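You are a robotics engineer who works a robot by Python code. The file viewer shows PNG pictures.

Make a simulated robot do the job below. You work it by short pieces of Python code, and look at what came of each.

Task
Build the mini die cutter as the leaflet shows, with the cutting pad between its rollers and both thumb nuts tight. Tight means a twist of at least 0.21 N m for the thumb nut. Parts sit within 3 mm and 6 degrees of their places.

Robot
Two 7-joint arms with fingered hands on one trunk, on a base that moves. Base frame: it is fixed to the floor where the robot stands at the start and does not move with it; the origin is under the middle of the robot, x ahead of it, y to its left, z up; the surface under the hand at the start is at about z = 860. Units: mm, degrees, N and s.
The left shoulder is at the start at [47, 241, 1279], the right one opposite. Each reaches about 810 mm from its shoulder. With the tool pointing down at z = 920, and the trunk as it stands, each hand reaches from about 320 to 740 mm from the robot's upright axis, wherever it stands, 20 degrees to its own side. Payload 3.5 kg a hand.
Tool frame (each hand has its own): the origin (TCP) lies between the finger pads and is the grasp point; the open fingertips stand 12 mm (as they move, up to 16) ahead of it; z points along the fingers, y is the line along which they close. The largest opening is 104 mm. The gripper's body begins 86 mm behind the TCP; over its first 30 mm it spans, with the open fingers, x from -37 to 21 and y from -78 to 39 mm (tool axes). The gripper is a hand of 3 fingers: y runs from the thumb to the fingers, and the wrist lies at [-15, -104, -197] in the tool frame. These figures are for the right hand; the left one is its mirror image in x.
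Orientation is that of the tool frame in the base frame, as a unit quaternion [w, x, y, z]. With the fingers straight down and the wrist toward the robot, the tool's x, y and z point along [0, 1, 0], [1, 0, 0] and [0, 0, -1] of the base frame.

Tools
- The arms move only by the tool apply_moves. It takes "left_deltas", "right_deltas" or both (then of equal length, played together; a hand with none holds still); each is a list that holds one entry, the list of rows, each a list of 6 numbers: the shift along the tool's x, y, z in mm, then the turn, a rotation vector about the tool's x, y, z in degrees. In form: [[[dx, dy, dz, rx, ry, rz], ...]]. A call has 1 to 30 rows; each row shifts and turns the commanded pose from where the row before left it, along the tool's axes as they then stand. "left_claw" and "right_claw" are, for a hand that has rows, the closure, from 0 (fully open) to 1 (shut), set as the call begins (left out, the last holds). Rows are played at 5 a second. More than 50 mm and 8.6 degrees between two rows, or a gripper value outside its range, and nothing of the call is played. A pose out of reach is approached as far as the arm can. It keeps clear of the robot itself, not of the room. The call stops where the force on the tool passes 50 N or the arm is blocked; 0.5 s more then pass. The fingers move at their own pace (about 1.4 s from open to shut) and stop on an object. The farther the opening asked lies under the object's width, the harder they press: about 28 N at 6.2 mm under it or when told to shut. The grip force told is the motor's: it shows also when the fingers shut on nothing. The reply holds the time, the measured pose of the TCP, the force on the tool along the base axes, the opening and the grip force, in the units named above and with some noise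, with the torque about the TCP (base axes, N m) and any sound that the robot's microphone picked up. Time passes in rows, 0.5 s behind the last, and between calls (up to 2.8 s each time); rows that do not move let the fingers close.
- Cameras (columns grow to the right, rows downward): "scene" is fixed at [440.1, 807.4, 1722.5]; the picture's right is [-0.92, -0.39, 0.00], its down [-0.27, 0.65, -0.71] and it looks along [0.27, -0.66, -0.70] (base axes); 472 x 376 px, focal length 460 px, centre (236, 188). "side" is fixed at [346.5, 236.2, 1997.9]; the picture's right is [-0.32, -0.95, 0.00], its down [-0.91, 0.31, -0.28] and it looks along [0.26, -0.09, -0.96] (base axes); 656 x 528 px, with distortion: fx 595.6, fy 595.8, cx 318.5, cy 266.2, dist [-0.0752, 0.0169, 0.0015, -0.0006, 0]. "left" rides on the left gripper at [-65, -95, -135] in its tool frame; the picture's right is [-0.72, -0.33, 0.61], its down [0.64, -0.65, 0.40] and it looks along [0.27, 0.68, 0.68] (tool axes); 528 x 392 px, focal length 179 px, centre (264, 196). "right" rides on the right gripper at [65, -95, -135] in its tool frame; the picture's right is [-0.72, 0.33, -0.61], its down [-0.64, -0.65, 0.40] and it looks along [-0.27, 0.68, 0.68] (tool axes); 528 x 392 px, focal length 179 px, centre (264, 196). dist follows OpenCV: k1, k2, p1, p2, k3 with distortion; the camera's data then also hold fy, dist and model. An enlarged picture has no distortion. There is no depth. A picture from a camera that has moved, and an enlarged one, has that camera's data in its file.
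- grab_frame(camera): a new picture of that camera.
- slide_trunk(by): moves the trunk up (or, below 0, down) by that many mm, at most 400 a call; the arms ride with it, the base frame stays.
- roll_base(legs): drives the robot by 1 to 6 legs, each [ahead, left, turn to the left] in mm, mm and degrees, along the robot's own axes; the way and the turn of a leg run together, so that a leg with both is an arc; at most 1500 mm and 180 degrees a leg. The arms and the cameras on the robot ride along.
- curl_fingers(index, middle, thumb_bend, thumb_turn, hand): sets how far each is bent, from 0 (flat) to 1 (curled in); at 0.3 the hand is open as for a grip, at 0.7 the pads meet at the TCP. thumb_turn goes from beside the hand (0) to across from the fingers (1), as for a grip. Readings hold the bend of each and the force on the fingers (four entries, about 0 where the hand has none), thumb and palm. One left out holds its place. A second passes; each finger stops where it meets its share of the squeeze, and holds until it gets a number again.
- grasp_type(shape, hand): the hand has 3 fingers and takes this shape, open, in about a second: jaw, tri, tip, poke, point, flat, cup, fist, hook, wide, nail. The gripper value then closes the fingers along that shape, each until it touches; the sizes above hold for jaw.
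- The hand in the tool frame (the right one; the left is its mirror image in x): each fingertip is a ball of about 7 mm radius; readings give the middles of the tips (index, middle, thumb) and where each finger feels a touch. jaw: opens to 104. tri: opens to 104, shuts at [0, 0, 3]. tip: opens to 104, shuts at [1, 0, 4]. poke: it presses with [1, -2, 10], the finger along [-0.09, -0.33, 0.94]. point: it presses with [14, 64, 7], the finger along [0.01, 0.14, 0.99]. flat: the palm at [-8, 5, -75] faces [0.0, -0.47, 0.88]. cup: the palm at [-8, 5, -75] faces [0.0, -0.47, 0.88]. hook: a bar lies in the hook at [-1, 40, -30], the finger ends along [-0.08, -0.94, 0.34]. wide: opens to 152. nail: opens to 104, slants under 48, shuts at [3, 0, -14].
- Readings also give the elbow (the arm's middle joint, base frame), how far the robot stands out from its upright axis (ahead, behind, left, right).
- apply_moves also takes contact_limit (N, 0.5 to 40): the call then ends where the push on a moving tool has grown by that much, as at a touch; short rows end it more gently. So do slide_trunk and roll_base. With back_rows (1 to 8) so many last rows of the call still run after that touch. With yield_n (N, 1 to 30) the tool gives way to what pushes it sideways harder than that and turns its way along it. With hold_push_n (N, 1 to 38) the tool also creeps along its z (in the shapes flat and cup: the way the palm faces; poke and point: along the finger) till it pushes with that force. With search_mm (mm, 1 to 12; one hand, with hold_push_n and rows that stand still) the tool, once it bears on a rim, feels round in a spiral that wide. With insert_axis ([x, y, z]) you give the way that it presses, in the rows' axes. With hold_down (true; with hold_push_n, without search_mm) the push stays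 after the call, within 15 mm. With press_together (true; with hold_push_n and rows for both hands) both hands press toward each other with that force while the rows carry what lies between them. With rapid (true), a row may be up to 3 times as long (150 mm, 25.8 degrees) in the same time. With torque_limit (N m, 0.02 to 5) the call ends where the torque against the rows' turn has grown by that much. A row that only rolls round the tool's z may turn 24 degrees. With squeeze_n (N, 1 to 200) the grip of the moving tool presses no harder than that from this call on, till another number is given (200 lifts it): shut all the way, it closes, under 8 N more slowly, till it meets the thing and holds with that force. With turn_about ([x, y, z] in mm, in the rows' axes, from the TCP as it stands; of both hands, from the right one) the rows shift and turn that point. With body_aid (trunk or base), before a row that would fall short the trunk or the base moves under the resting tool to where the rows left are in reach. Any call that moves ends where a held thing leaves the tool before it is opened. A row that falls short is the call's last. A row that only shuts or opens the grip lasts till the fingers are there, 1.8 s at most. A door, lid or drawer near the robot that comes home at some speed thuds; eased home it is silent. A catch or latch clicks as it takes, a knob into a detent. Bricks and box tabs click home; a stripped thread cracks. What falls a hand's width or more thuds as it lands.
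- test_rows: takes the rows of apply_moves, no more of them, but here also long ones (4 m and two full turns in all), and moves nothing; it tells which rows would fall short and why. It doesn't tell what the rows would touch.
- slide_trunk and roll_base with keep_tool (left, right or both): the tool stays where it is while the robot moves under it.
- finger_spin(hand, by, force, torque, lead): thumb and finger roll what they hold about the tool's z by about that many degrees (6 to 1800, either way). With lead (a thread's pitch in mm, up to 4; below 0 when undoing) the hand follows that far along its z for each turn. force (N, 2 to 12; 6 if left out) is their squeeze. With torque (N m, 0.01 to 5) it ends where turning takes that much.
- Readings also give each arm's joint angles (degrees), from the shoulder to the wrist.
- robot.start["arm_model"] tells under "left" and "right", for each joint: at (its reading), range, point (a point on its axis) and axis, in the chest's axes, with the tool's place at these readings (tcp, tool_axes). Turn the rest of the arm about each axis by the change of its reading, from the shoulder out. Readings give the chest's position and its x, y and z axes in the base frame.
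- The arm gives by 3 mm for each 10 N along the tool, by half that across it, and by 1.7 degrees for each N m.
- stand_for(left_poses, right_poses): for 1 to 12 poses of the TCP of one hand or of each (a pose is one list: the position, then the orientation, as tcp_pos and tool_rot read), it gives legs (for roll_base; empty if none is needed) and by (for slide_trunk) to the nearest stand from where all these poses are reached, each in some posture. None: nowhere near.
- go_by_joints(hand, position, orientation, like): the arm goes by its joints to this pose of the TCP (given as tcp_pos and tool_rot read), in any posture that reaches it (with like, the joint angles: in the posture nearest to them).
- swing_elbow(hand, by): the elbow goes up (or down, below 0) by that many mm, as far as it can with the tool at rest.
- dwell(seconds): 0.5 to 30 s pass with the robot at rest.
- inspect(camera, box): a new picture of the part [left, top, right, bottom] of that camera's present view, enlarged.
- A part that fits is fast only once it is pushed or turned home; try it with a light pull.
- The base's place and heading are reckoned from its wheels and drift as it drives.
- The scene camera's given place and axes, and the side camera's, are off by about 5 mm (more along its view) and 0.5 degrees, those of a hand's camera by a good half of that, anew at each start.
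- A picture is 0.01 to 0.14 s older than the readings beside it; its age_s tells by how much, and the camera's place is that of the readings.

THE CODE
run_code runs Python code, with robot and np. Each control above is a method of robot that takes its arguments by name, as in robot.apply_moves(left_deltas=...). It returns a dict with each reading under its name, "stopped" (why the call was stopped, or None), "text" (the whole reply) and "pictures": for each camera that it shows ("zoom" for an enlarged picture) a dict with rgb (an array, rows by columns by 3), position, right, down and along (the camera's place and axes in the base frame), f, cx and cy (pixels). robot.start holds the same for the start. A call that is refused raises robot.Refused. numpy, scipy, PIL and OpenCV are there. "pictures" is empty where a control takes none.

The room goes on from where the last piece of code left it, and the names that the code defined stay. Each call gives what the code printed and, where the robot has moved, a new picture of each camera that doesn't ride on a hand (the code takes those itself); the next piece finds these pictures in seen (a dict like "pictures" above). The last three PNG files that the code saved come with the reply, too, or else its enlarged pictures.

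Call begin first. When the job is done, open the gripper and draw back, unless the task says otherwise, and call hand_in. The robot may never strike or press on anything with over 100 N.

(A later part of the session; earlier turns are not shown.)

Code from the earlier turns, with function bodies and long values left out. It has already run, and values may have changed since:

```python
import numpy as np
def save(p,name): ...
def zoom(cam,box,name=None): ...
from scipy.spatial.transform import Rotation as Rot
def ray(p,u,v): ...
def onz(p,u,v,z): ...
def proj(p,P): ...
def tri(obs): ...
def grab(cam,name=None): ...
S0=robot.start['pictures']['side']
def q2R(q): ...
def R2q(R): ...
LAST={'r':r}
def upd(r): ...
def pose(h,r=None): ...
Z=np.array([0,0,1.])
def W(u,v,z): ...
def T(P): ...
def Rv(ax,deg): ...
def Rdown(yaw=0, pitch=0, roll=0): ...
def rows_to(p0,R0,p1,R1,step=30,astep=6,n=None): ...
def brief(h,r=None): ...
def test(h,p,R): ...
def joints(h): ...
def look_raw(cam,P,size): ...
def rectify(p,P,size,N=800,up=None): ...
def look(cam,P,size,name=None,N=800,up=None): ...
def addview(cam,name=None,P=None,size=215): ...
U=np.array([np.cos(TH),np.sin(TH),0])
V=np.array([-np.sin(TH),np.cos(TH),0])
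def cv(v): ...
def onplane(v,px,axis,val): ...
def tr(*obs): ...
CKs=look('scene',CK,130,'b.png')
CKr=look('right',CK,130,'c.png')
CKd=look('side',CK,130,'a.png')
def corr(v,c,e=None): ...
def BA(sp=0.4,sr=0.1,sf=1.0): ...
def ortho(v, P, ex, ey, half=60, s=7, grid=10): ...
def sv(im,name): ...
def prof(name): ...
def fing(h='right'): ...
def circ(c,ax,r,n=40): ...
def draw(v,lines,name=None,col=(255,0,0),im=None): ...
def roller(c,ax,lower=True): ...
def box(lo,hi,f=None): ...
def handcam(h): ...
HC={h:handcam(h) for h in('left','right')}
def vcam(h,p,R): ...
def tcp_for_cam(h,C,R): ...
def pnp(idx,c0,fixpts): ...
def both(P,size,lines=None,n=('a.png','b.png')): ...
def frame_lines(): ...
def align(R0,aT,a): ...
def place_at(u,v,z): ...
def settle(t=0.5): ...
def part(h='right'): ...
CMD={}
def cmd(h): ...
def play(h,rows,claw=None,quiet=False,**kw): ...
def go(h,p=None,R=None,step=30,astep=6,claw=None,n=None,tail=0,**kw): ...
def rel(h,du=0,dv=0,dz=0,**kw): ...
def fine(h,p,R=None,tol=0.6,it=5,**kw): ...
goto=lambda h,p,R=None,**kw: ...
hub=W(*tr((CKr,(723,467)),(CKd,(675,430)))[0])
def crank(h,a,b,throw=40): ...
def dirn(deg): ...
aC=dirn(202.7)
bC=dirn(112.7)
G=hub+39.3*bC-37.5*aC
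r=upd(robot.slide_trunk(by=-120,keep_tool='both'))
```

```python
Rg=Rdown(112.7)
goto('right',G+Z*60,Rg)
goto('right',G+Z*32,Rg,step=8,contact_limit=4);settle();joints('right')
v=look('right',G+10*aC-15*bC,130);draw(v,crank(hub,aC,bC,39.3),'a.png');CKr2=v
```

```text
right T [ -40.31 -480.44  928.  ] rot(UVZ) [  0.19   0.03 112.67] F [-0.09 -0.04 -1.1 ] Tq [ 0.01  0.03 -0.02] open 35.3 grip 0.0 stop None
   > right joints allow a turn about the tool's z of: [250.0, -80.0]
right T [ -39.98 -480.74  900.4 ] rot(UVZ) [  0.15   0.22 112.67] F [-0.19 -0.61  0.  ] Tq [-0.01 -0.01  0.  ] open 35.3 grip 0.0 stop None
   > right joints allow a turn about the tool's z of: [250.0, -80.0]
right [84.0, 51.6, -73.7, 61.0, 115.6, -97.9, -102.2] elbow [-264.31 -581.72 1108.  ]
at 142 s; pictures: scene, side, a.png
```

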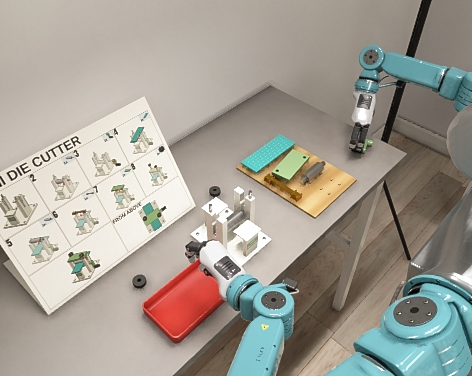

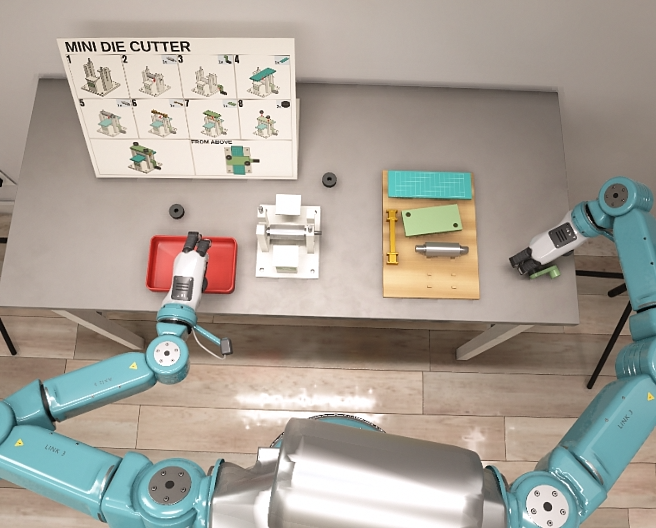

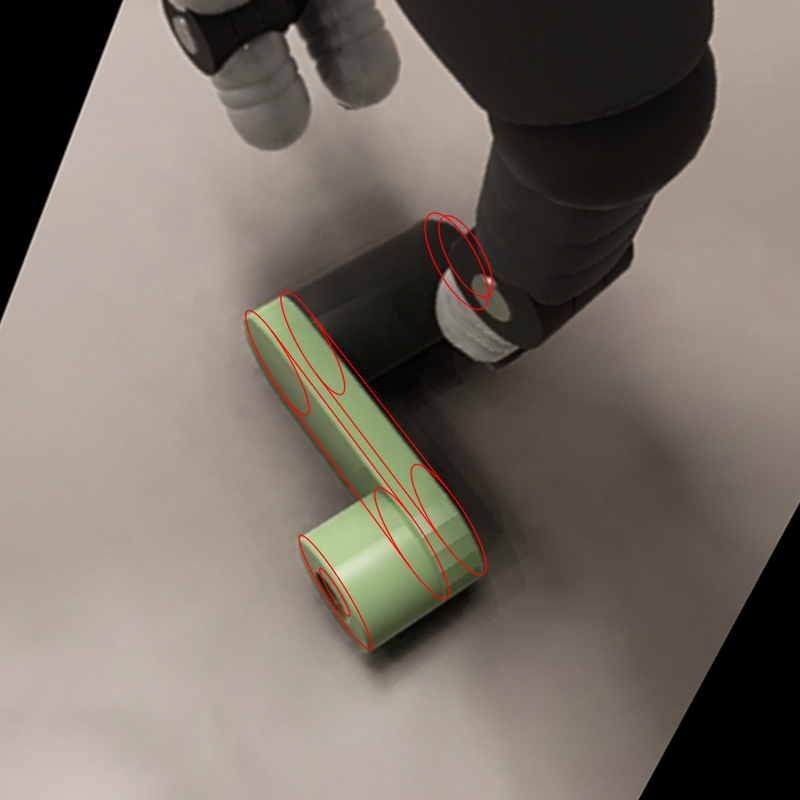

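```python
G2=hub+39.3*bC-37*aC
go('right',G2+Z*12,Rg,step=4,claw=0.69,contact_limit=3);fing()
go('right',G2+Z*2,Rg,step=1.5,contact_limit=2.5);fing()
```

```text
right T [ -40.99 -480.91  880.9 ] rot(UVZ) [  0.08   0.11 112.67] F [ 0.31 -0.52  0.1 ] Tq [ 0.   -0.01  0.  ] open 32.4 grip 0.0 stop None
   > right joints allow a turn about the tool's z of: [250.0, -80.0]
tips [[5.9, 23.0, 4.5], [-10.8, 23.2, 3.2], [0.3, -23.7, 2.7]] ff [0.1, 0.0, 0.0, 0.1, 0.0, 0.1] bend [0.57, 0.58, 0.56, 1.0] {}
right T [ -41.1  -480.63  871.6 ] rot(UVZ) [  0.07  -0.38 112.67] F [ 0.56 -1.18  0.1 ] Tq [ 0.    0.   -0.04] open 34.2 grip 0.0 stop stopped in row 7 (right hand): the force on the tool changed by as much as was asked; the commanded pose now lies on the row's line, as far along as the tool got
   > right joints allow a turn about the tool's z of: [250.0, -80.0]
   > stopped in row 7 (right hand): the force on the tool changed by as much as was asked; the commanded pose now lies on the row's line, as far along as the tool got
tips [[5.8, 23.2, 3.3], [-10.8, 23.2, 3.2], [0.3, -23.7, 2.7]] ff [0.1, 0.1, 0.0, 0.1, 0.0, 0.0] bend [0.58, 0.58, 0.56, 1.0] {}
at 146 s; pictures: scene, side
```

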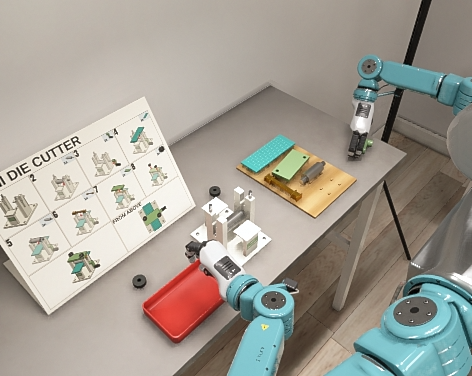

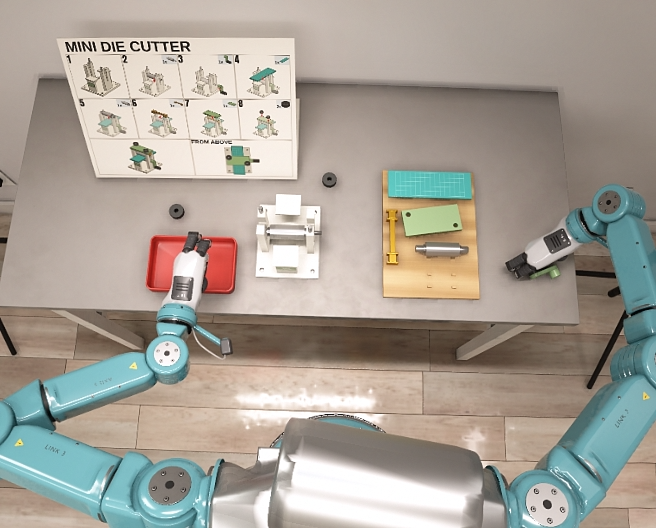

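```python
go('right',G2+Z*3.7,Rg,quiet=True)
play('right',[[0]*6]*4,claw=1.0,squeeze_n=200);fing();settle()
p,R=pose('right');hT=R.T@(hub-p);aT=R.T@aC;bT=R.T@bC;print(hT,aT,bT)
v=look('right',p+R@(hT*0.5),120);draw(v,crank(hub,aC,bC,39.3),'a.png')
rel('right',0,0,20,step=5);rel('right',0,0,50,step=15);settle();fing()
p,R=pose('right');v=look('right',p+R@(hT*0.5),120);draw(v,crank(p+R@hT,R@aT,R@bT,39.3),'b.png');
```

```text
right T [ -40.84 -480.75  873.3 ] rot(UVZ) [ -0.45   0.31 112.67] F [ 0.14 -0.37  0.6 ] Tq [-0.03 -0.03  0.03] open 16.5 grip 28.5 stop None
   > right joints allow a turn about the tool's z of: [250.0, -80.0]
tips [[9.5, 10.7, 3.8], [-10.7, 13.6, 3.0], [-0.1, -16.4, 1.9]] ff [14.7, 7.9, 0.0, 0.1, 23.9, 0.0] bend [0.68, 0.65, 0.62, 1.0] {'right_touch': [[9.7, 7.6, 3.0], [-9.3, 8.6, 2.5], [0.9, -12.5, 2.7]]}
[ 36.66 -39.08   4.84] [ 1. -0.  0.] [ 0.    1.   -0.01]
right T [ -40.03 -480.33  892.8 ] rot(UVZ) [ -0.52   0.2  112.67] F [ 0.05 -0.41 -0.7 ] Tq [-0.    0.01 -0.02] open 13.3 grip 19.7 stop None
   > right joints allow a turn about the tool's z of: [250.0, -80.0]
right T [ -39.65 -480.5   943.9 ] rot(UVZ) [ -0.52   0.2  112.67] F [-0.33  0.3  -0.2 ] Tq [ 0.    0.02 -0.01] open 14.4 grip 19.6 stop None
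   > right joints allow a turn about the tool's z of: [250.0, -80.0]
tips [[5.6, 13.1, 3.4], [-11.5, 11.5, 2.9], [-0.8, -14.5, 1.3]] ff [16.0, 15.1, 0.0, 0.0, 14.2, 0.0] bend [0.66, 0.68, 0.63, 1.0] {'right_touch': [[4.7, 10.6, 3.4], [-7.8, 10.2, 3.9], [1.5, -9.2, 2.1]]}
at 152 s; pictures: scene, side, a.png, b.png
```

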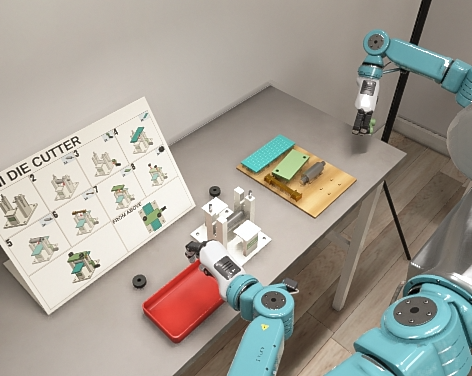

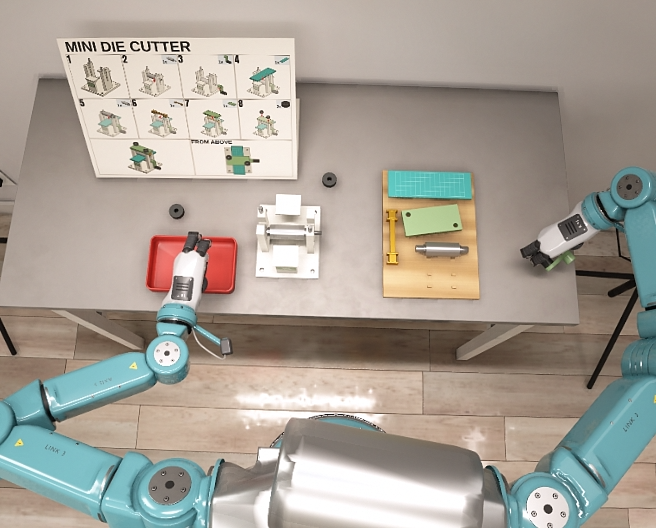

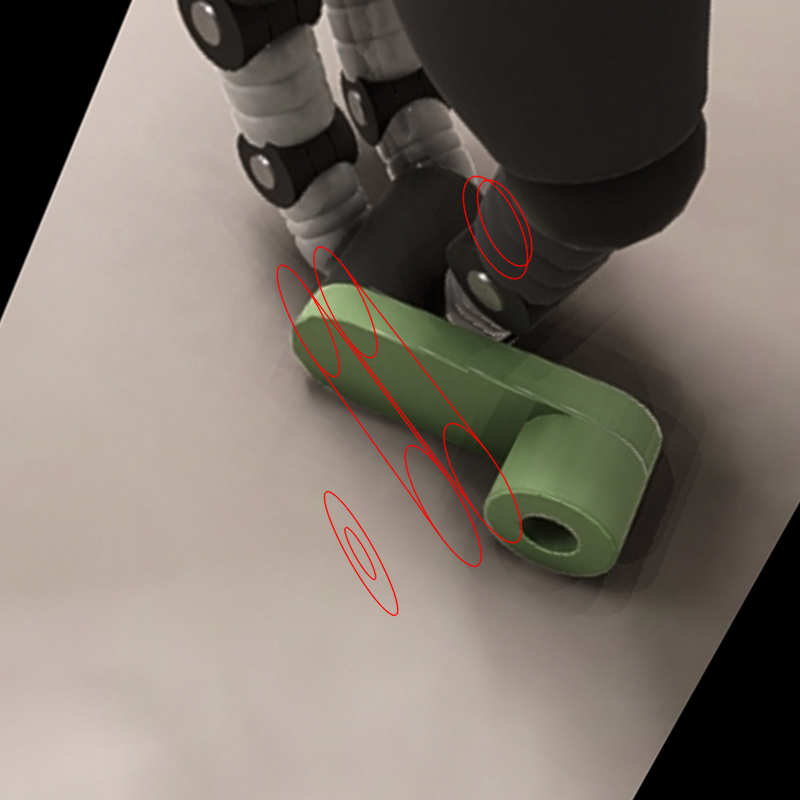

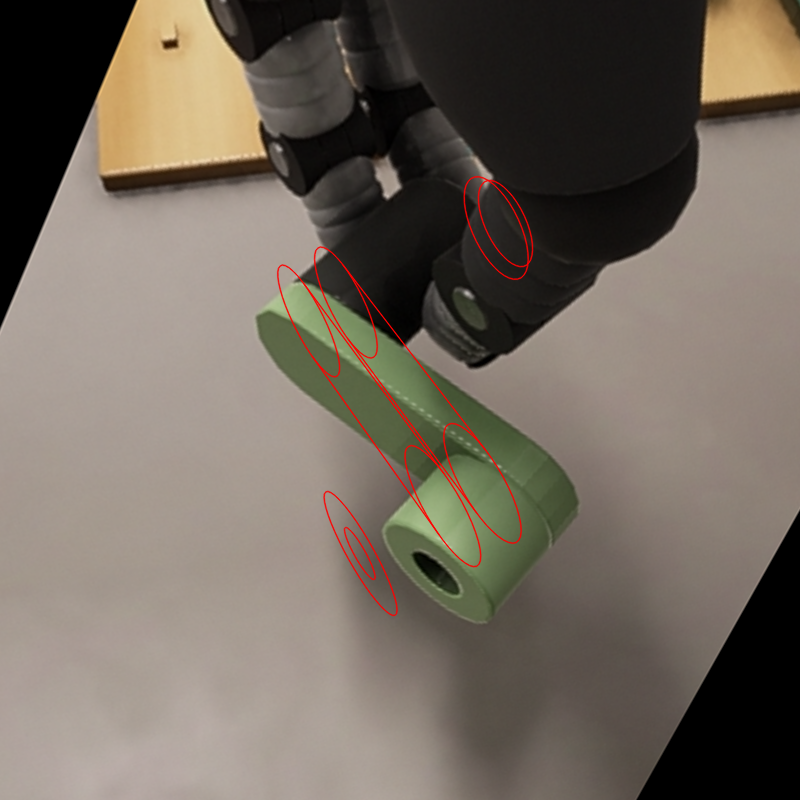

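```python
go('right',G2+Z*16,Rg,step=15,contact_limit=4);fing()
go('right',W(-45,-470,885),Rdown(55),astep=6);fing();settle()
p,R=pose('right');v=look('right',p+R@(hT*0.5),120,'a.png')
rel('right',0,0,-12,step=1.5,contact_limit=2);fing()
p,R=pose('right');v=look('right',p+R@(hT*0.5),120,'b.png')
```

```text
right T [ -39.52 -481.1   884.1 ] rot(UVZ) [  0.26   0.15 112.67] F [-0.07  0.19 -0.4 ] Tq [-0.01  0.02 -0.01] open 14.3 grip 19.8 stop None
   > right joints allow a turn about the tool's z of: [250.0, -80.0]
tips [[6.0, 12.4, 2.8], [-11.5, 11.5, 2.9], [-0.9, -14.8, 2.4]] ff [16.5, 13.4, 0.0, 0.0, 14.1, 0.0] bend [0.67, 0.67, 0.63, 1.0] {'right_touch': [[4.7, 10.5, 2.7], [-7.5, 9.7, 3.4], [0.0, -10.2, 2.8]]}
right T [ -45.17 -469.98  885.9 ] rot(UVZ) [ 0.  0. 55.] F [ 0.22 -0.02 -0.6 ] Tq [0.01 0.01 0.01] open 14.4 grip 19.6 stop None
   > right joints allow a turn about the tool's z of: [190.0, -140.0]
tips [[6.0, 12.4, 2.8], [-11.5, 11.5, 2.9], [-0.1, -15.2, 2.4]] ff [16.3, 11.6, 0.0, 0.0, 14.5, 0.0] bend [0.67, 0.68, 0.63, 1.0] {'right_touch': [[5.8, 9.7, 2.8], [-7.9, 9.2, 3.2], [1.1, -10.5, 1.9]]}
right T [ -45.88 -468.97  874.3 ] rot(UVZ) [ 0.    0.   55.16] F [0.28 0.11 1.2 ] Tq [ 0.01  0.03 -0.01] open 14.3 grip 19.3 stop None
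   > right joints allow a turn about the tool's z of: [190.0, -140.0]
tips [[4.9, 12.1, 2.4], [-11.5, 11.5, 2.9], [-0.1, -15.2, 2.4]] ff [17.6, 13.1, 0.1, 0.1, 14.5, 0.0] bend [0.67, 0.68, 0.63, 1.0] {'right_touch': [[4.3, 10.1, 2.9], [-8.2, 9.8, 2.6], [1.0, -10.5, 2.6]]}
at 159 s; pictures: scene, side, a.png, b.png
```

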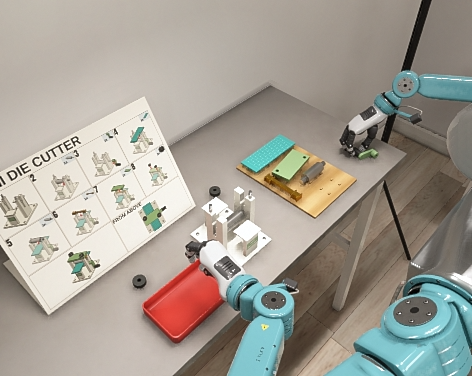

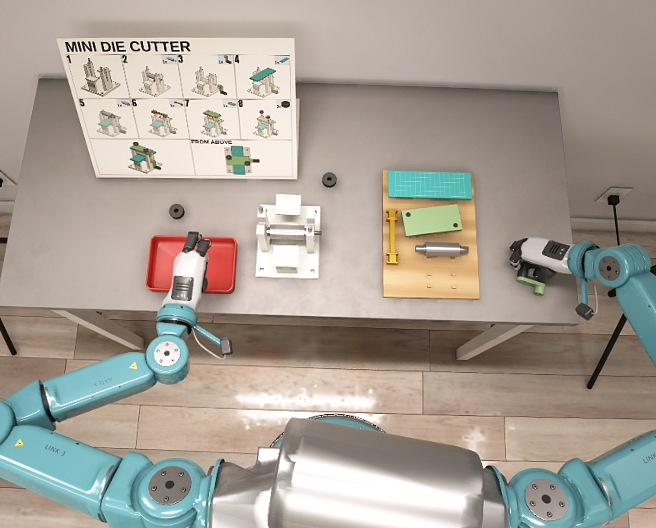

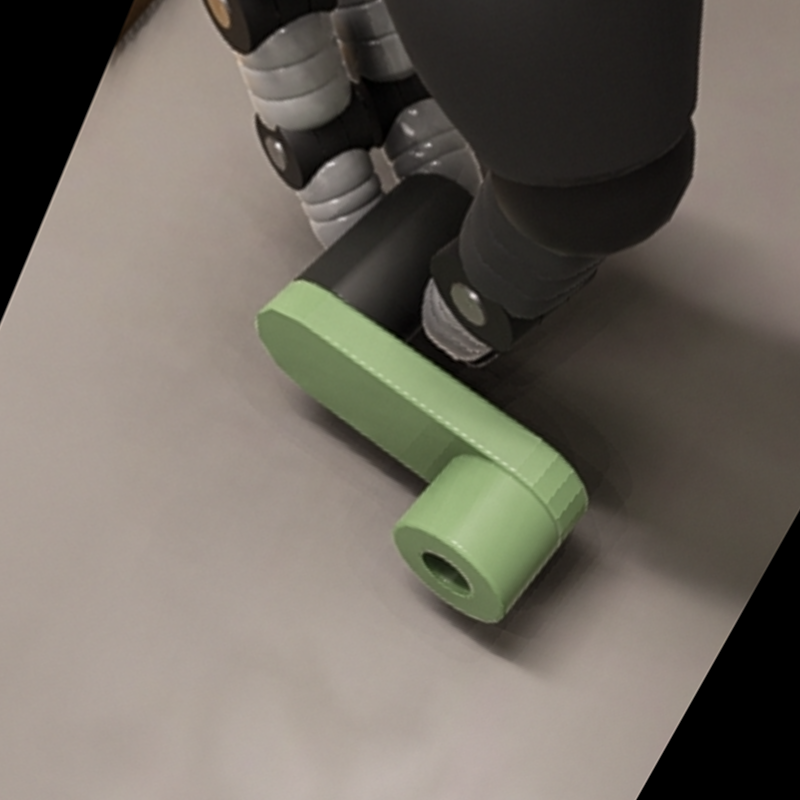

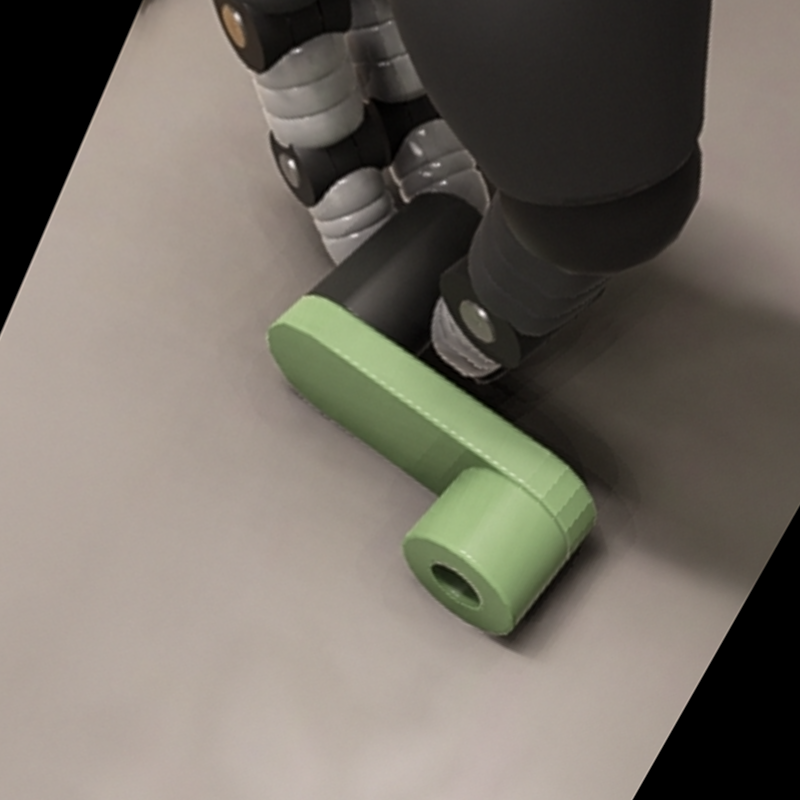

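```python
play('right',[[0]*6]*3,claw=0.7,squeeze_n=200);rel('right',0,0,30,step=6);settle()
p,R=pose('right');Pc=W(-70,-478,869)
CKr=look('right',Pc,120,'a.png');CKd=look('side',Pc,120,'b.png')
```

```text
right T [ -45.85 -469.06  874.  ] rot(UVZ) [ 0.    0.   55.16] F [0.4  0.37 0.1 ] Tq [-0.    0.01 -0.02] open 29.6 grip 0.1 stop None
   > right joints allow a turn about the tool's z of: [190.0, -140.0]
right T [ -45.37 -470.59  903.4 ] rot(UVZ) [-0.04 -0.26 55.16] F [-0.75  0.57 -0.9 ] Tq [ 0.    0.02 -0.01] open 29.6 grip 0.0 stop None
   > right joints allow a turn about the tool's z of: [190.0, -140.0]
at 163 s; pictures: scene, side, a.png, b.png
```

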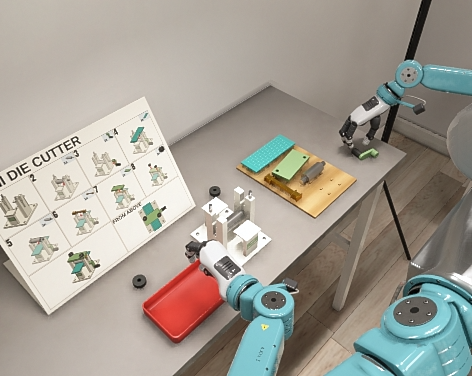

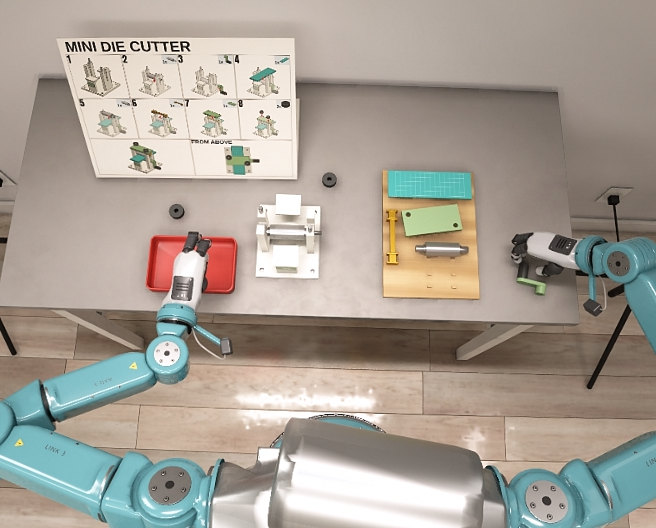

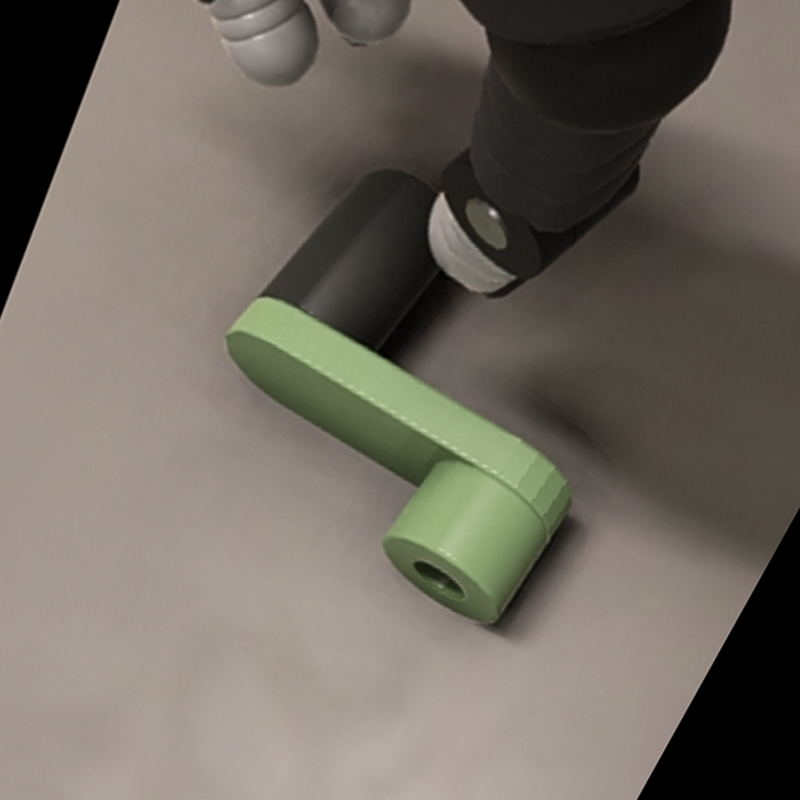

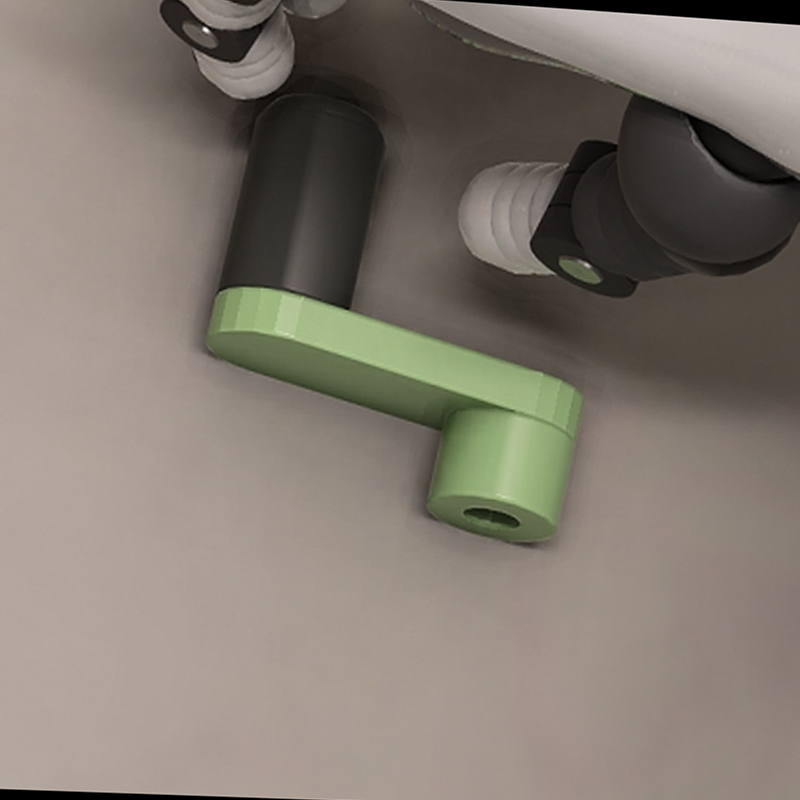

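```python
hb,e=tr((CKr,(440,578)),(CKd,(492,518)));print(hb,e)
hub=W(*onplane(CKr,(440,578),'z',869.3));print(T(hub))
a1=onplane(CKr,(302,314),'z',879.3);a2=onplane(CKr,(520,437),'z',879.3);print(np.degrees(np.arctan2(*(a1-a2)[[1,0]])))
a1=onplane(CKd,(300,295),'z',879.3);a2=onplane(CKd,(535,369),'z',879.3);yb=np.degrees(np.arctan2(*(a1-a2)[[1,0]]));print(yb)
aC=dirn(yb+90);bC=dirn(yb)
draw(CKr,crank(hub,aC,bC,39.3),'a.png');draw(CKd,crank(hub,aC,bC,39.3),'b.png');
```

```text
[ -95.8  -495.21  867.88] [0.33, 0.33]
[ -96.64 -495.27  869.3 ]
78.07648238496408
77.4230735937098
at 163 s; pictures: a.png, b.png
```

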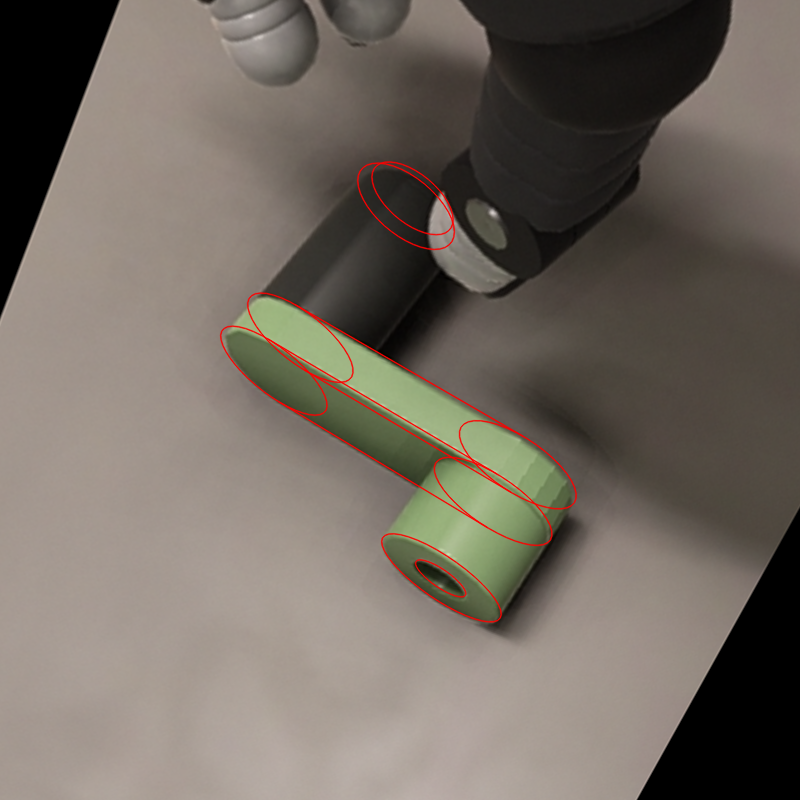

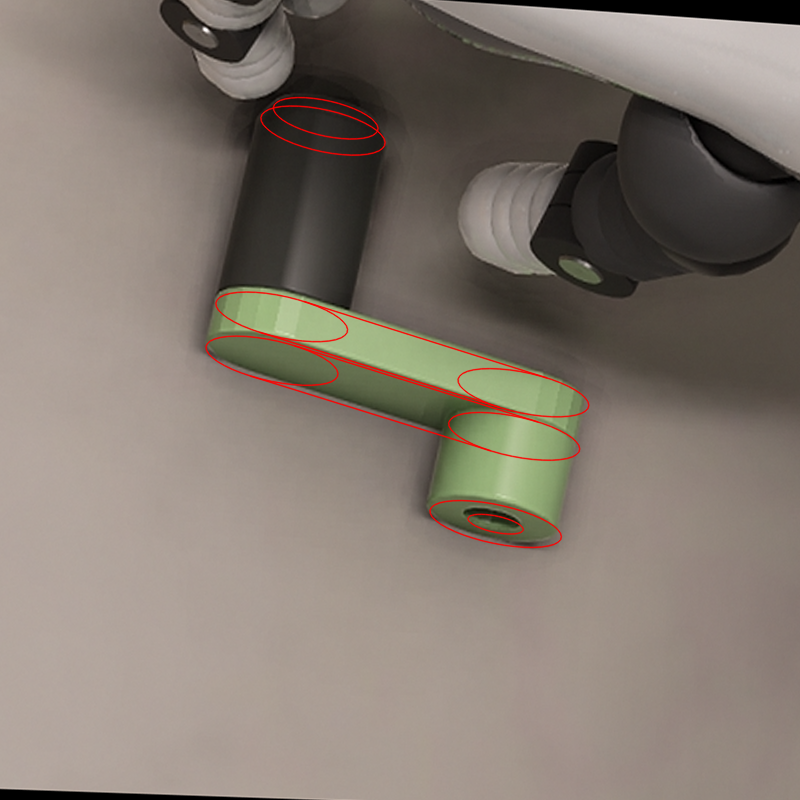

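```python
def crank(h,a,b,throw=39,r=9.6):
    n=np.cross(a,b)
    L=[circ(h,a,4.1),circ(h,a,r),circ(h-14*a,a,r),circ(h-21*a,a,r),circ(h+throw*b-14*a,a,r),circ(h+throw*b-21*a,a,r),circ(h+throw*b-50.5*a,a,r-.2),circ(h+throw*b-52.7*a,a,7.7)]
    for s in(1,-1):
        for d in(14,21): L.append([h-d*a+r*s*n,h-d*a+r*s*n+throw*b])
    return L
hub=W(-96.1,-495.2,868.5);yb=77.7;aC=dirn(yb+90);bC=dirn(yb)
G=hub+19.5*bC-20.8*aC;Rg=Rdown(yb-7)
go('right',G+Z*35,Rg,claw=0.3,tail=2)
go('right',G+Z*12,Rg,step=5,contact_limit=3);fine('right',G+Z*4.2,Rg,tol=0.9,it=2,step=1.5,contact_limit=2.5);fing()
play('right',[[0]*6]*6,claw=1.0,squeeze_n=4);fing();settle()
v=look('right',G,120);draw(v,crank(hub,aC,bC),'a.png')
```

```text
right T [ -71.59 -480.42  904.1 ] rot(UVZ) [ 0.27 -0.04 70.71] F [-0.7  0.7 -0.4] Tq [ 0.    0.   -0.02] open 73.7 grip 0.0 stop None
   > right joints allow a turn about the tool's z of: [200.0, -130.0]
right T [ -71.63 -479.47  879.7 ] rot(UVZ) [ 0.24  0.13 70.71] F [-0.16  0.69  0.3 ] Tq [-0.04  0.01  0.01] open 73.7 grip 0.1 stop None
   > right joints allow a turn about the tool's z of: [200.0, -130.0]
right T [ -71.36 -480.44  872.5 ] rot(UVZ) [ 0.24  0.13 70.71] F [-0.11  0.28  0.9 ] Tq [0.05 0.03 0.01] open 73.7 grip 0.0 stop None
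   > right joints allow a turn about the tool's z of: [200.0, -130.0]
tips [[5.1, 43.4, 3.2], [-11.2, 44.3, 3.8], [-0.1, -43.7, 3.3]] ff [0.0, 0.0, 0.0, 0.0, 0.1, 0.1] bend [0.42, 0.42, 0.42, 0.99] {}
right T [ -71.44 -480.25  872.6 ] rot(UVZ) [ 0.24  0.13 70.71] F [-1.41  0.32  0.1 ] Tq [-0.01 -0.01  0.  ] open 55.7 grip 4.2 stop None
   > right joints allow a turn about the tool's z of: [200.0, -130.0]
tips [[5.8, 32.2, 4.3], [-11.1, 33.9, 4.0], [0.2, -37.4, 2.9]] ff [1.8, 1.7, 0.0, 0.0, 3.4, 0.0] bend [0.51, 0.49, 0.46, 1.0] {'right_touch': [[5.3, 26.6, 2.7], [-10.4, 28.1, 4.0], [0.6, -32.0, 3.2]]}
at 170 s; pictures: scene, side, a.png
```

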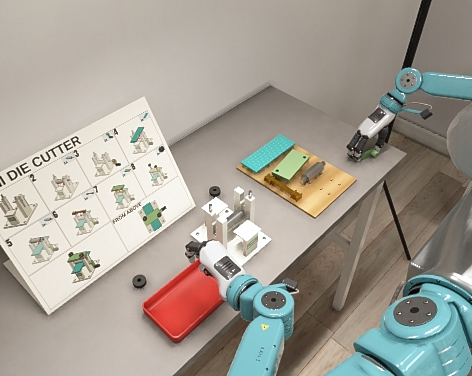

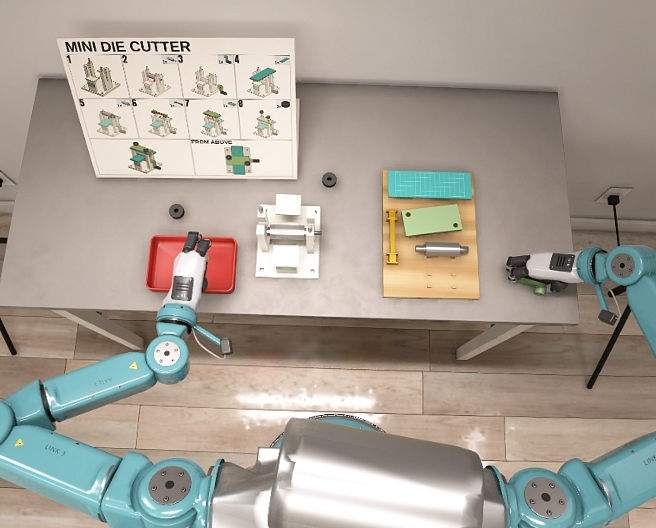

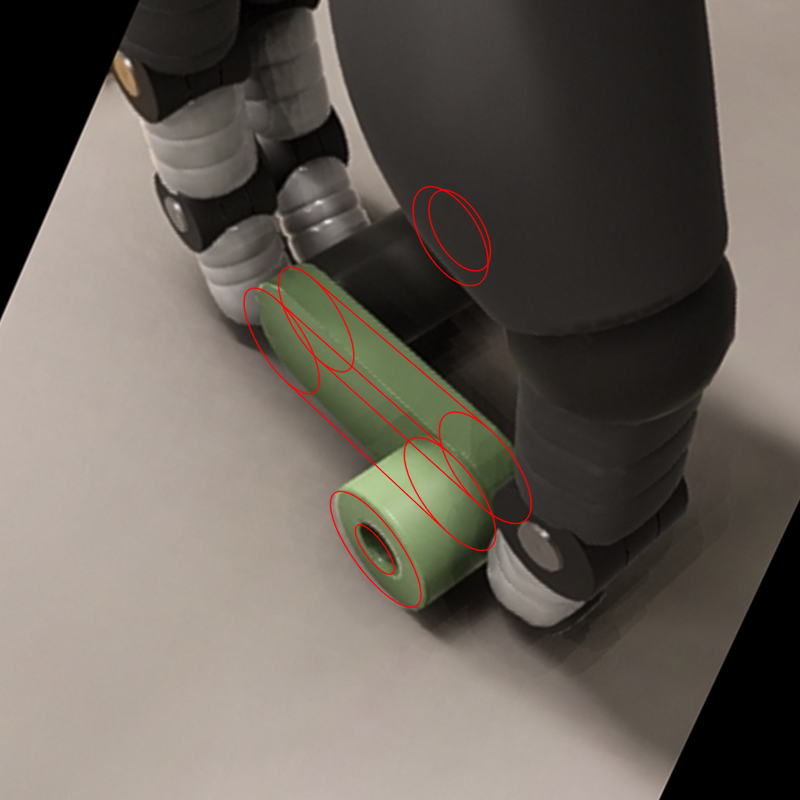

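```python
for s in(9,16): play('right',[[0]*6]*3,claw=1.0,squeeze_n=s,quiet=True);fing()
p,R=pose('right');hT=R.T@(hub-p);aT=R.T@aC;bT=R.T@bC;print(hT,aT,bT)
v=look('right',p,120);draw(v,crank(hub,aC,bC),'a.png')
rel('right',0,0,15,step=5);settle();fing()
p,R=pose('right');v=look('right',p,120);draw(v,crank(p+R@hT,R@aT,R@bT),'b.png');
```

```text
tips [[6.4, 31.2, 3.7], [-10.7, 32.7, 3.6], [-0.5, -37.1, 2.8]] ff [5.2, 3.5, 0.0, 0.1, 8.5, 0.1] bend [0.51, 0.5, 0.48, 1.0] {'right_touch': [[6.3, 26.7, 3.3], [-10.8, 27.5, 3.3], [1.7, -31.6, 1.9]]}
tips [[6.4, 31.2, 3.7], [-10.7, 32.7, 3.6], [0.7, -37.4, 3.2]] ff [9.0, 6.3, 0.0, 0.0, 15.2, 0.1] bend [0.51, 0.5, 0.49, 1.0] {'right_touch': [[6.3, 27.1, 3.0], [-11.3, 27.7, 3.4], [0.5, -32.1, 1.5]]}
[ 18.31 -22.12   4.07] [ 0.99 -0.12  0.  ] [0.12 0.99 0.  ]
right T [ -72.74 -480.22  886.5 ] rot(UVZ) [ 0.24  0.13 70.6 ] F [ 0.14 -0.37  0.9 ] Tq [ 0.   -0.01  0.01] open 52.1 grip 16.5 stop None
   > right joints allow a turn about the tool's z of: [200.0, -130.0]
tips [[6.4, 31.2, 3.7], [-10.7, 32.7, 3.6], [0.2, -37.5, 2.7]] ff [9.0, 6.2, 0.0, 0.0, 15.0, 0.0] bend [0.51, 0.5, 0.49, 1.0] {'right_touch': [[5.2, 26.7, 3.5], [-10.3, 27.8, 3.3], [0.6, -31.9, 1.9]]}
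at 173 s; pictures: scene, side, a.png, b.png
```

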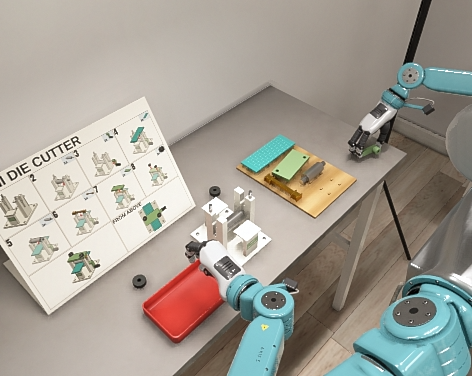

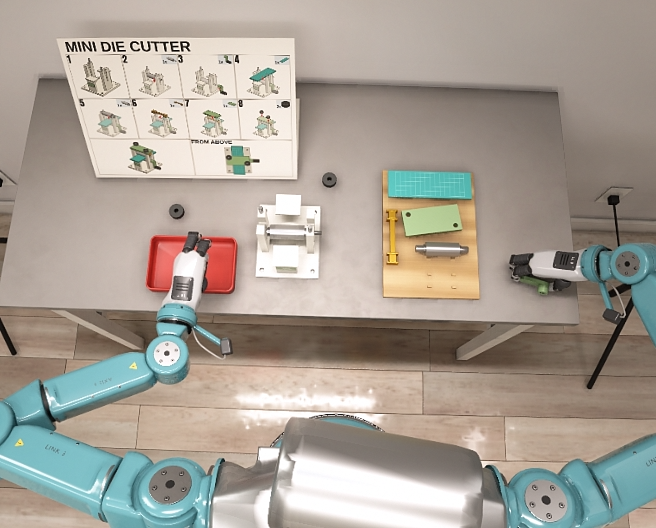

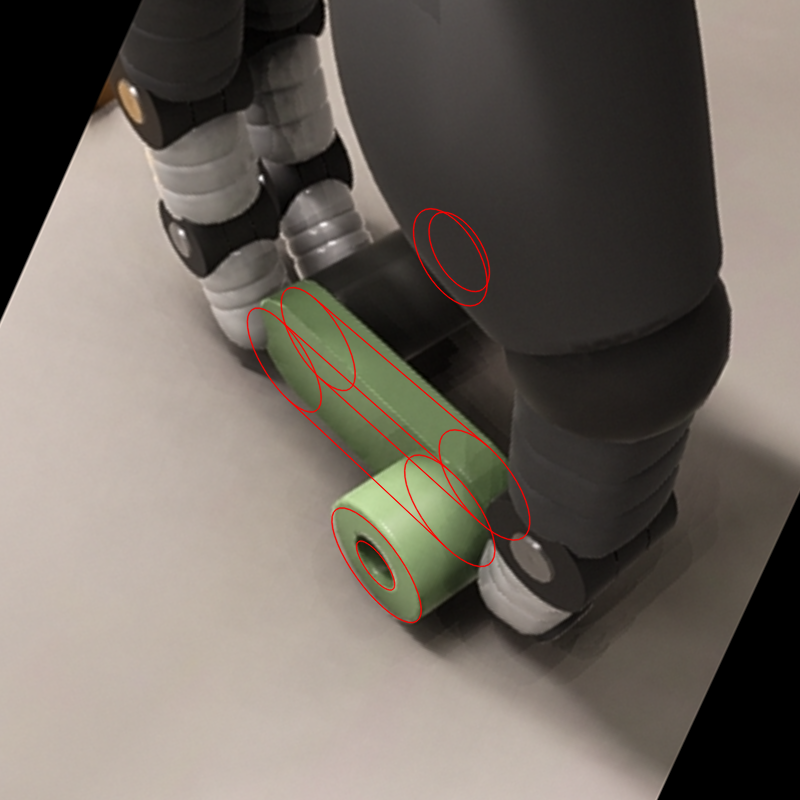

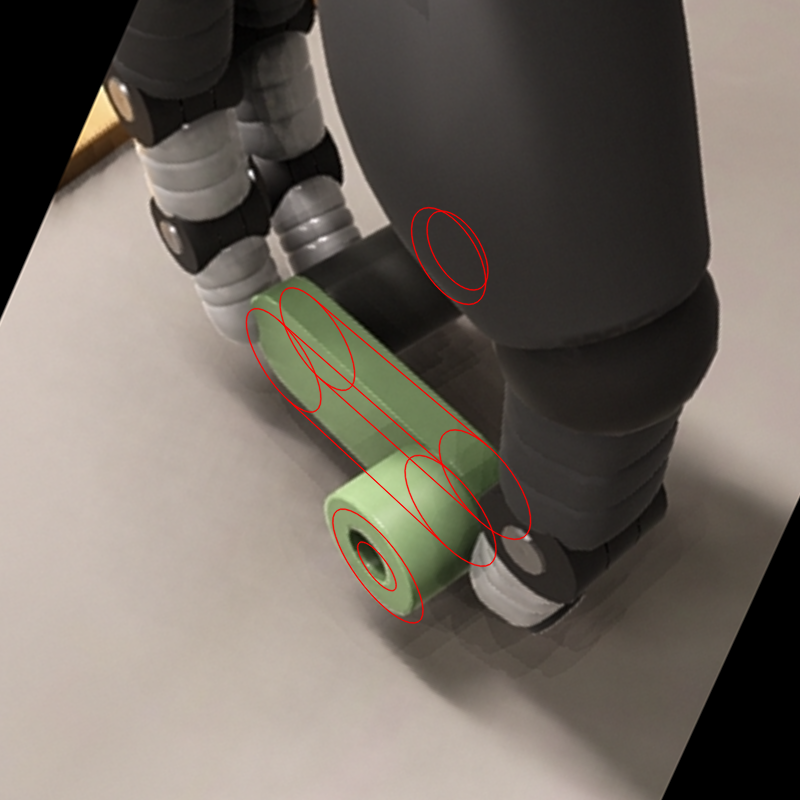

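```python
def tcp_of(v):
    raw=v.get('raw',v);c=HC[v['cam']]
    Rw=np.array([raw['right'],raw['down'],raw['along']],float).T;Rc=np.array([c['right'],c['down'],c['along']]).T
    R=Rot.from_matrix(Rw@np.linalg.inv(Rc)).as_matrix()
    return np.array(raw['position'])-R@c['pos'],R
print(T(tcp_of(v)[0]),T(pose('right')[0]))
for i in range(4):
    g=grab('right');g['cam']='right';p1,R1=tcp_of(g);settle();p2,R2=pose('right');print(LAST['r']['t'],T(p1),T(p2),Rot.from_matrix(R1.T@R2).as_rotvec(degrees=True),g['age_s'])
print(HC)
```

```text
[ -69.44 -479.55  885.96] [ -72.38 -480.29  886.4 ]
173.1 [ -69.44 -479.55  885.96] [ -72.42 -480.2   886.3 ] [-0.03 -0.1  -0.24] 0.017
173.6 [ -69.48 -479.53  885.85] [ -72.42 -480.2   886.3 ] [-0.03 -0.11 -0.23] 0.028
174.1 [ -69.48 -479.51  885.85] [ -72.42 -480.2   886.3 ] [-0.03 -0.11 -0.23] 0.038
174.6 [ -69.46 -479.53  885.85] [ -72.42 -480.2   886.3 ] [ 0.01  0.   -0.13] 0.016
{'left': {'pos': array([ -65.48,  -92.06, -136.41]), 'right': array([-0.72, -0.33,  0.61]), 'down': array([ 0.64, -0.65,  0.4 ]), 'along': array([0.27, 0.68, 0.68])}, 'right': {'pos': array([  67.77,  -95.12, -135.08]), 'right': array([-0.72,  0.33, -0.61]), 'down': array([-0.64, -0.65,  0.41]), 'along': array([-0.27,  0.69,  0.68])}}
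at 175 s; pictures: scene, side
```

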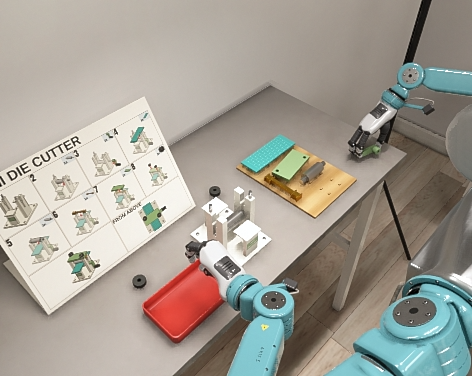

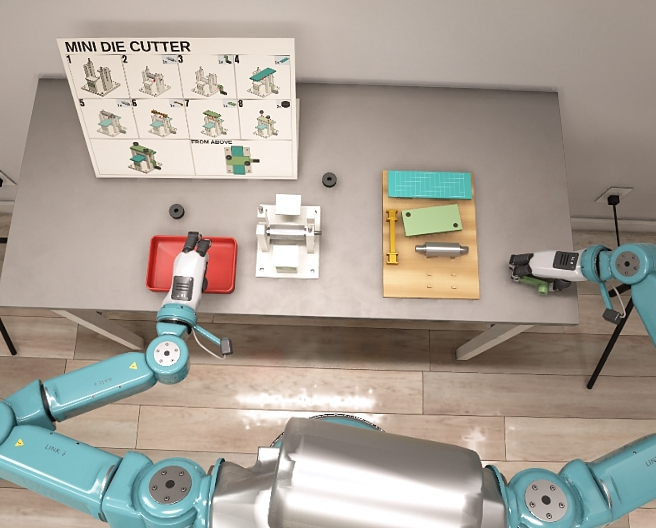

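```python
HC['right']['pos']=np.array([65,-95,-135.]);HC['left']['pos']=np.array([-65,-95,-135.])
def cpose(h='right'):
    g=grab(h);g['cam']=h;return tcp_of(g)
pc0,Rc0=cpose();pm0=pose('right')[0];print(T(pc0),T(pm0))
acc=np.zeros(3)
for d in [(0,0,20),(0,0,10),(1,0,0),(0,1,0),(0,0,1),(-1,-1,0),(0,0,10),(0,0,10)]:
    play('right',[list(Rc0.T@(U*d[0]+V*d[1]+Z*d[2]))+[0,0,0],[0]*6],quiet=True);acc+=d
    pc,Rc=cpose();pm=pose('right')[0];print(d,'cam err',T(pc)-T(pc0)-acc,'tcp err',T(pm)-T(pc0)-acc,Rot.from_matrix(Rc0.T@Rc).as_rotvec(degrees=True),Rot.from_matrix(Rc.T@pose('right')[1]).as_rotvec(degrees=True))
```

```text
[ -72.11 -478.72  885.94] [ -72.42 -480.2   886.3 ]
(0, 0, 20) cam err [-0.29 -1.93  1.1 ] tcp err [-0.81 -2.42  1.66] [ 0.03 -0.13  0.08] [-0.02  0.13 -0.21]
(0, 0, 10) cam err [-0.   -2.6   0.08] tcp err [ 0.26 -2.97  1.06] [ 0.13  0.01 -0.04] [-0.12 -0.01 -0.08]
(1, 0, 0) cam err [ 1.22 -2.22  1.9 ] tcp err [ 0.06 -1.7   2.96] [ 0.09 -0.05  0.07] [-0.08  0.05 -0.2 ]
(0, 1, 0) cam err [ 0.39 -2.69  1.22] tcp err [ 1.57 -2.45  3.66] [ 0.03  0.03 -0.02] [-0.02 -0.03 -0.11]
(0, 0, 1) cam err [ 0.15 -1.03  1.2 ] tcp err [-1.64 -2.18  3.36] [0.06 0.09 0.04] [-0.05 -0.09 -0.17]
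(-1, -1, 0) cam err [ 0.57 -1.82  1.04] tcp err [-0.28 -1.57  1.96] [0.08 0.03 0.1 ] [-0.18  0.01 -0.23]
(0, 0, 10) cam err [-0.86 -1.98  0.56] tcp err [-1.22 -2.47  1.96] [ 0.2  -0.07 -0.06] [-0.27 -0.14 -0.07]
(0, 0, 10) cam err [ 1.13 -0.76  0.1 ] tcp err [-0.31 -1.48  0.06] [ 0.04  0.02 -0.01] [-0.11 -0.24 -0.11]
at 179 s; pictures: scene, side
```

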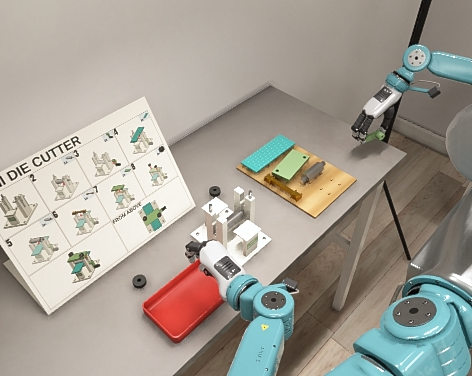

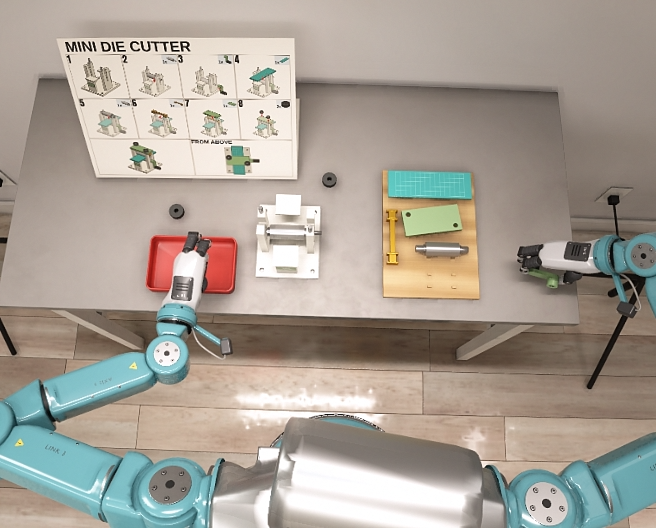

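```python
p,R=pose('right');c=proj(S0,p+R@hT);bx=[int(c[0]-30),int(c[1]-28),int(c[0]+30),int(c[1]+20)]
def gimg():
    z=zoom('side',bx);im=np.asarray(z['rgb']).astype(np.float32);return z,im[...,1]-0.5*(im[...,0]+im[...,2])
def cen(g):
    m=np.clip((g-8)/10,0,1);ys,xs=np.indices(g.shape);return np.array([(m*xs).sum(),(m*ys).sum()])/m.sum()
z,g0=gimg();c0=cen(g0);sc=np.linalg.norm(p-z['position'])/z['f'];print(sc);acc=np.zeros(3)
for d in [(0,1,0),(0,1,0),(0,1,0),(0,-1,0),(0,-1,0),(1,0,0),(1,0,0),(-1,0,0),(-1,-1,0)]:
    play('right',[list(Rc0.T@(U*d[0]+V*d[1]+Z*d[2]))+[0,0,0],[0]*6],quiet=True);acc+=d
    z,g=gimg();e=(cen(g)-c0)*sc;print(acc,'seen u,v',np.array([-e[1],-e[0]]),'tcp',T(pose('right')[0])-T(p))
```

```text
0.1875182878139306
[0. 1. 0.] seen u,v [-0.23  0.7 ] tcp [-0.18  0.47  0.  ]
[0. 2. 0.] seen u,v [0.18 1.92] tcp [ 0.15  1.02 -0.3 ]
[0. 3. 0.] seen u,v [0.38 1.83] tcp [0.25 1.59 1.8 ]
[0. 2. 0.] seen u,v [1.04 1.08] tcp [0.85 2.25 2.  ]
[0. 1. 0.] seen u,v [0.64 0.72] tcp [ 1.11 -1.5   2.  ]
[1. 1. 0.] seen u,v [1.59 0.68] tcp [ 2.19 -0.13  1.  ]
[2. 1. 0.] seen u,v [ 2.93 -0.55] tcp [ 3.41 -0.51  2.1 ]
[1. 1. 0.] seen u,v [2.44 0.26] tcp [2.43 0.93 1.4 ]
[0. 0. 0.] seen u,v [ 0.83 -1.25] tcp [ 0.93 -0.18  1.5 ]
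at 184 s; pictures: scene, side, 380_zoom.png, 382_zoom.png, 384_zoom.png
```

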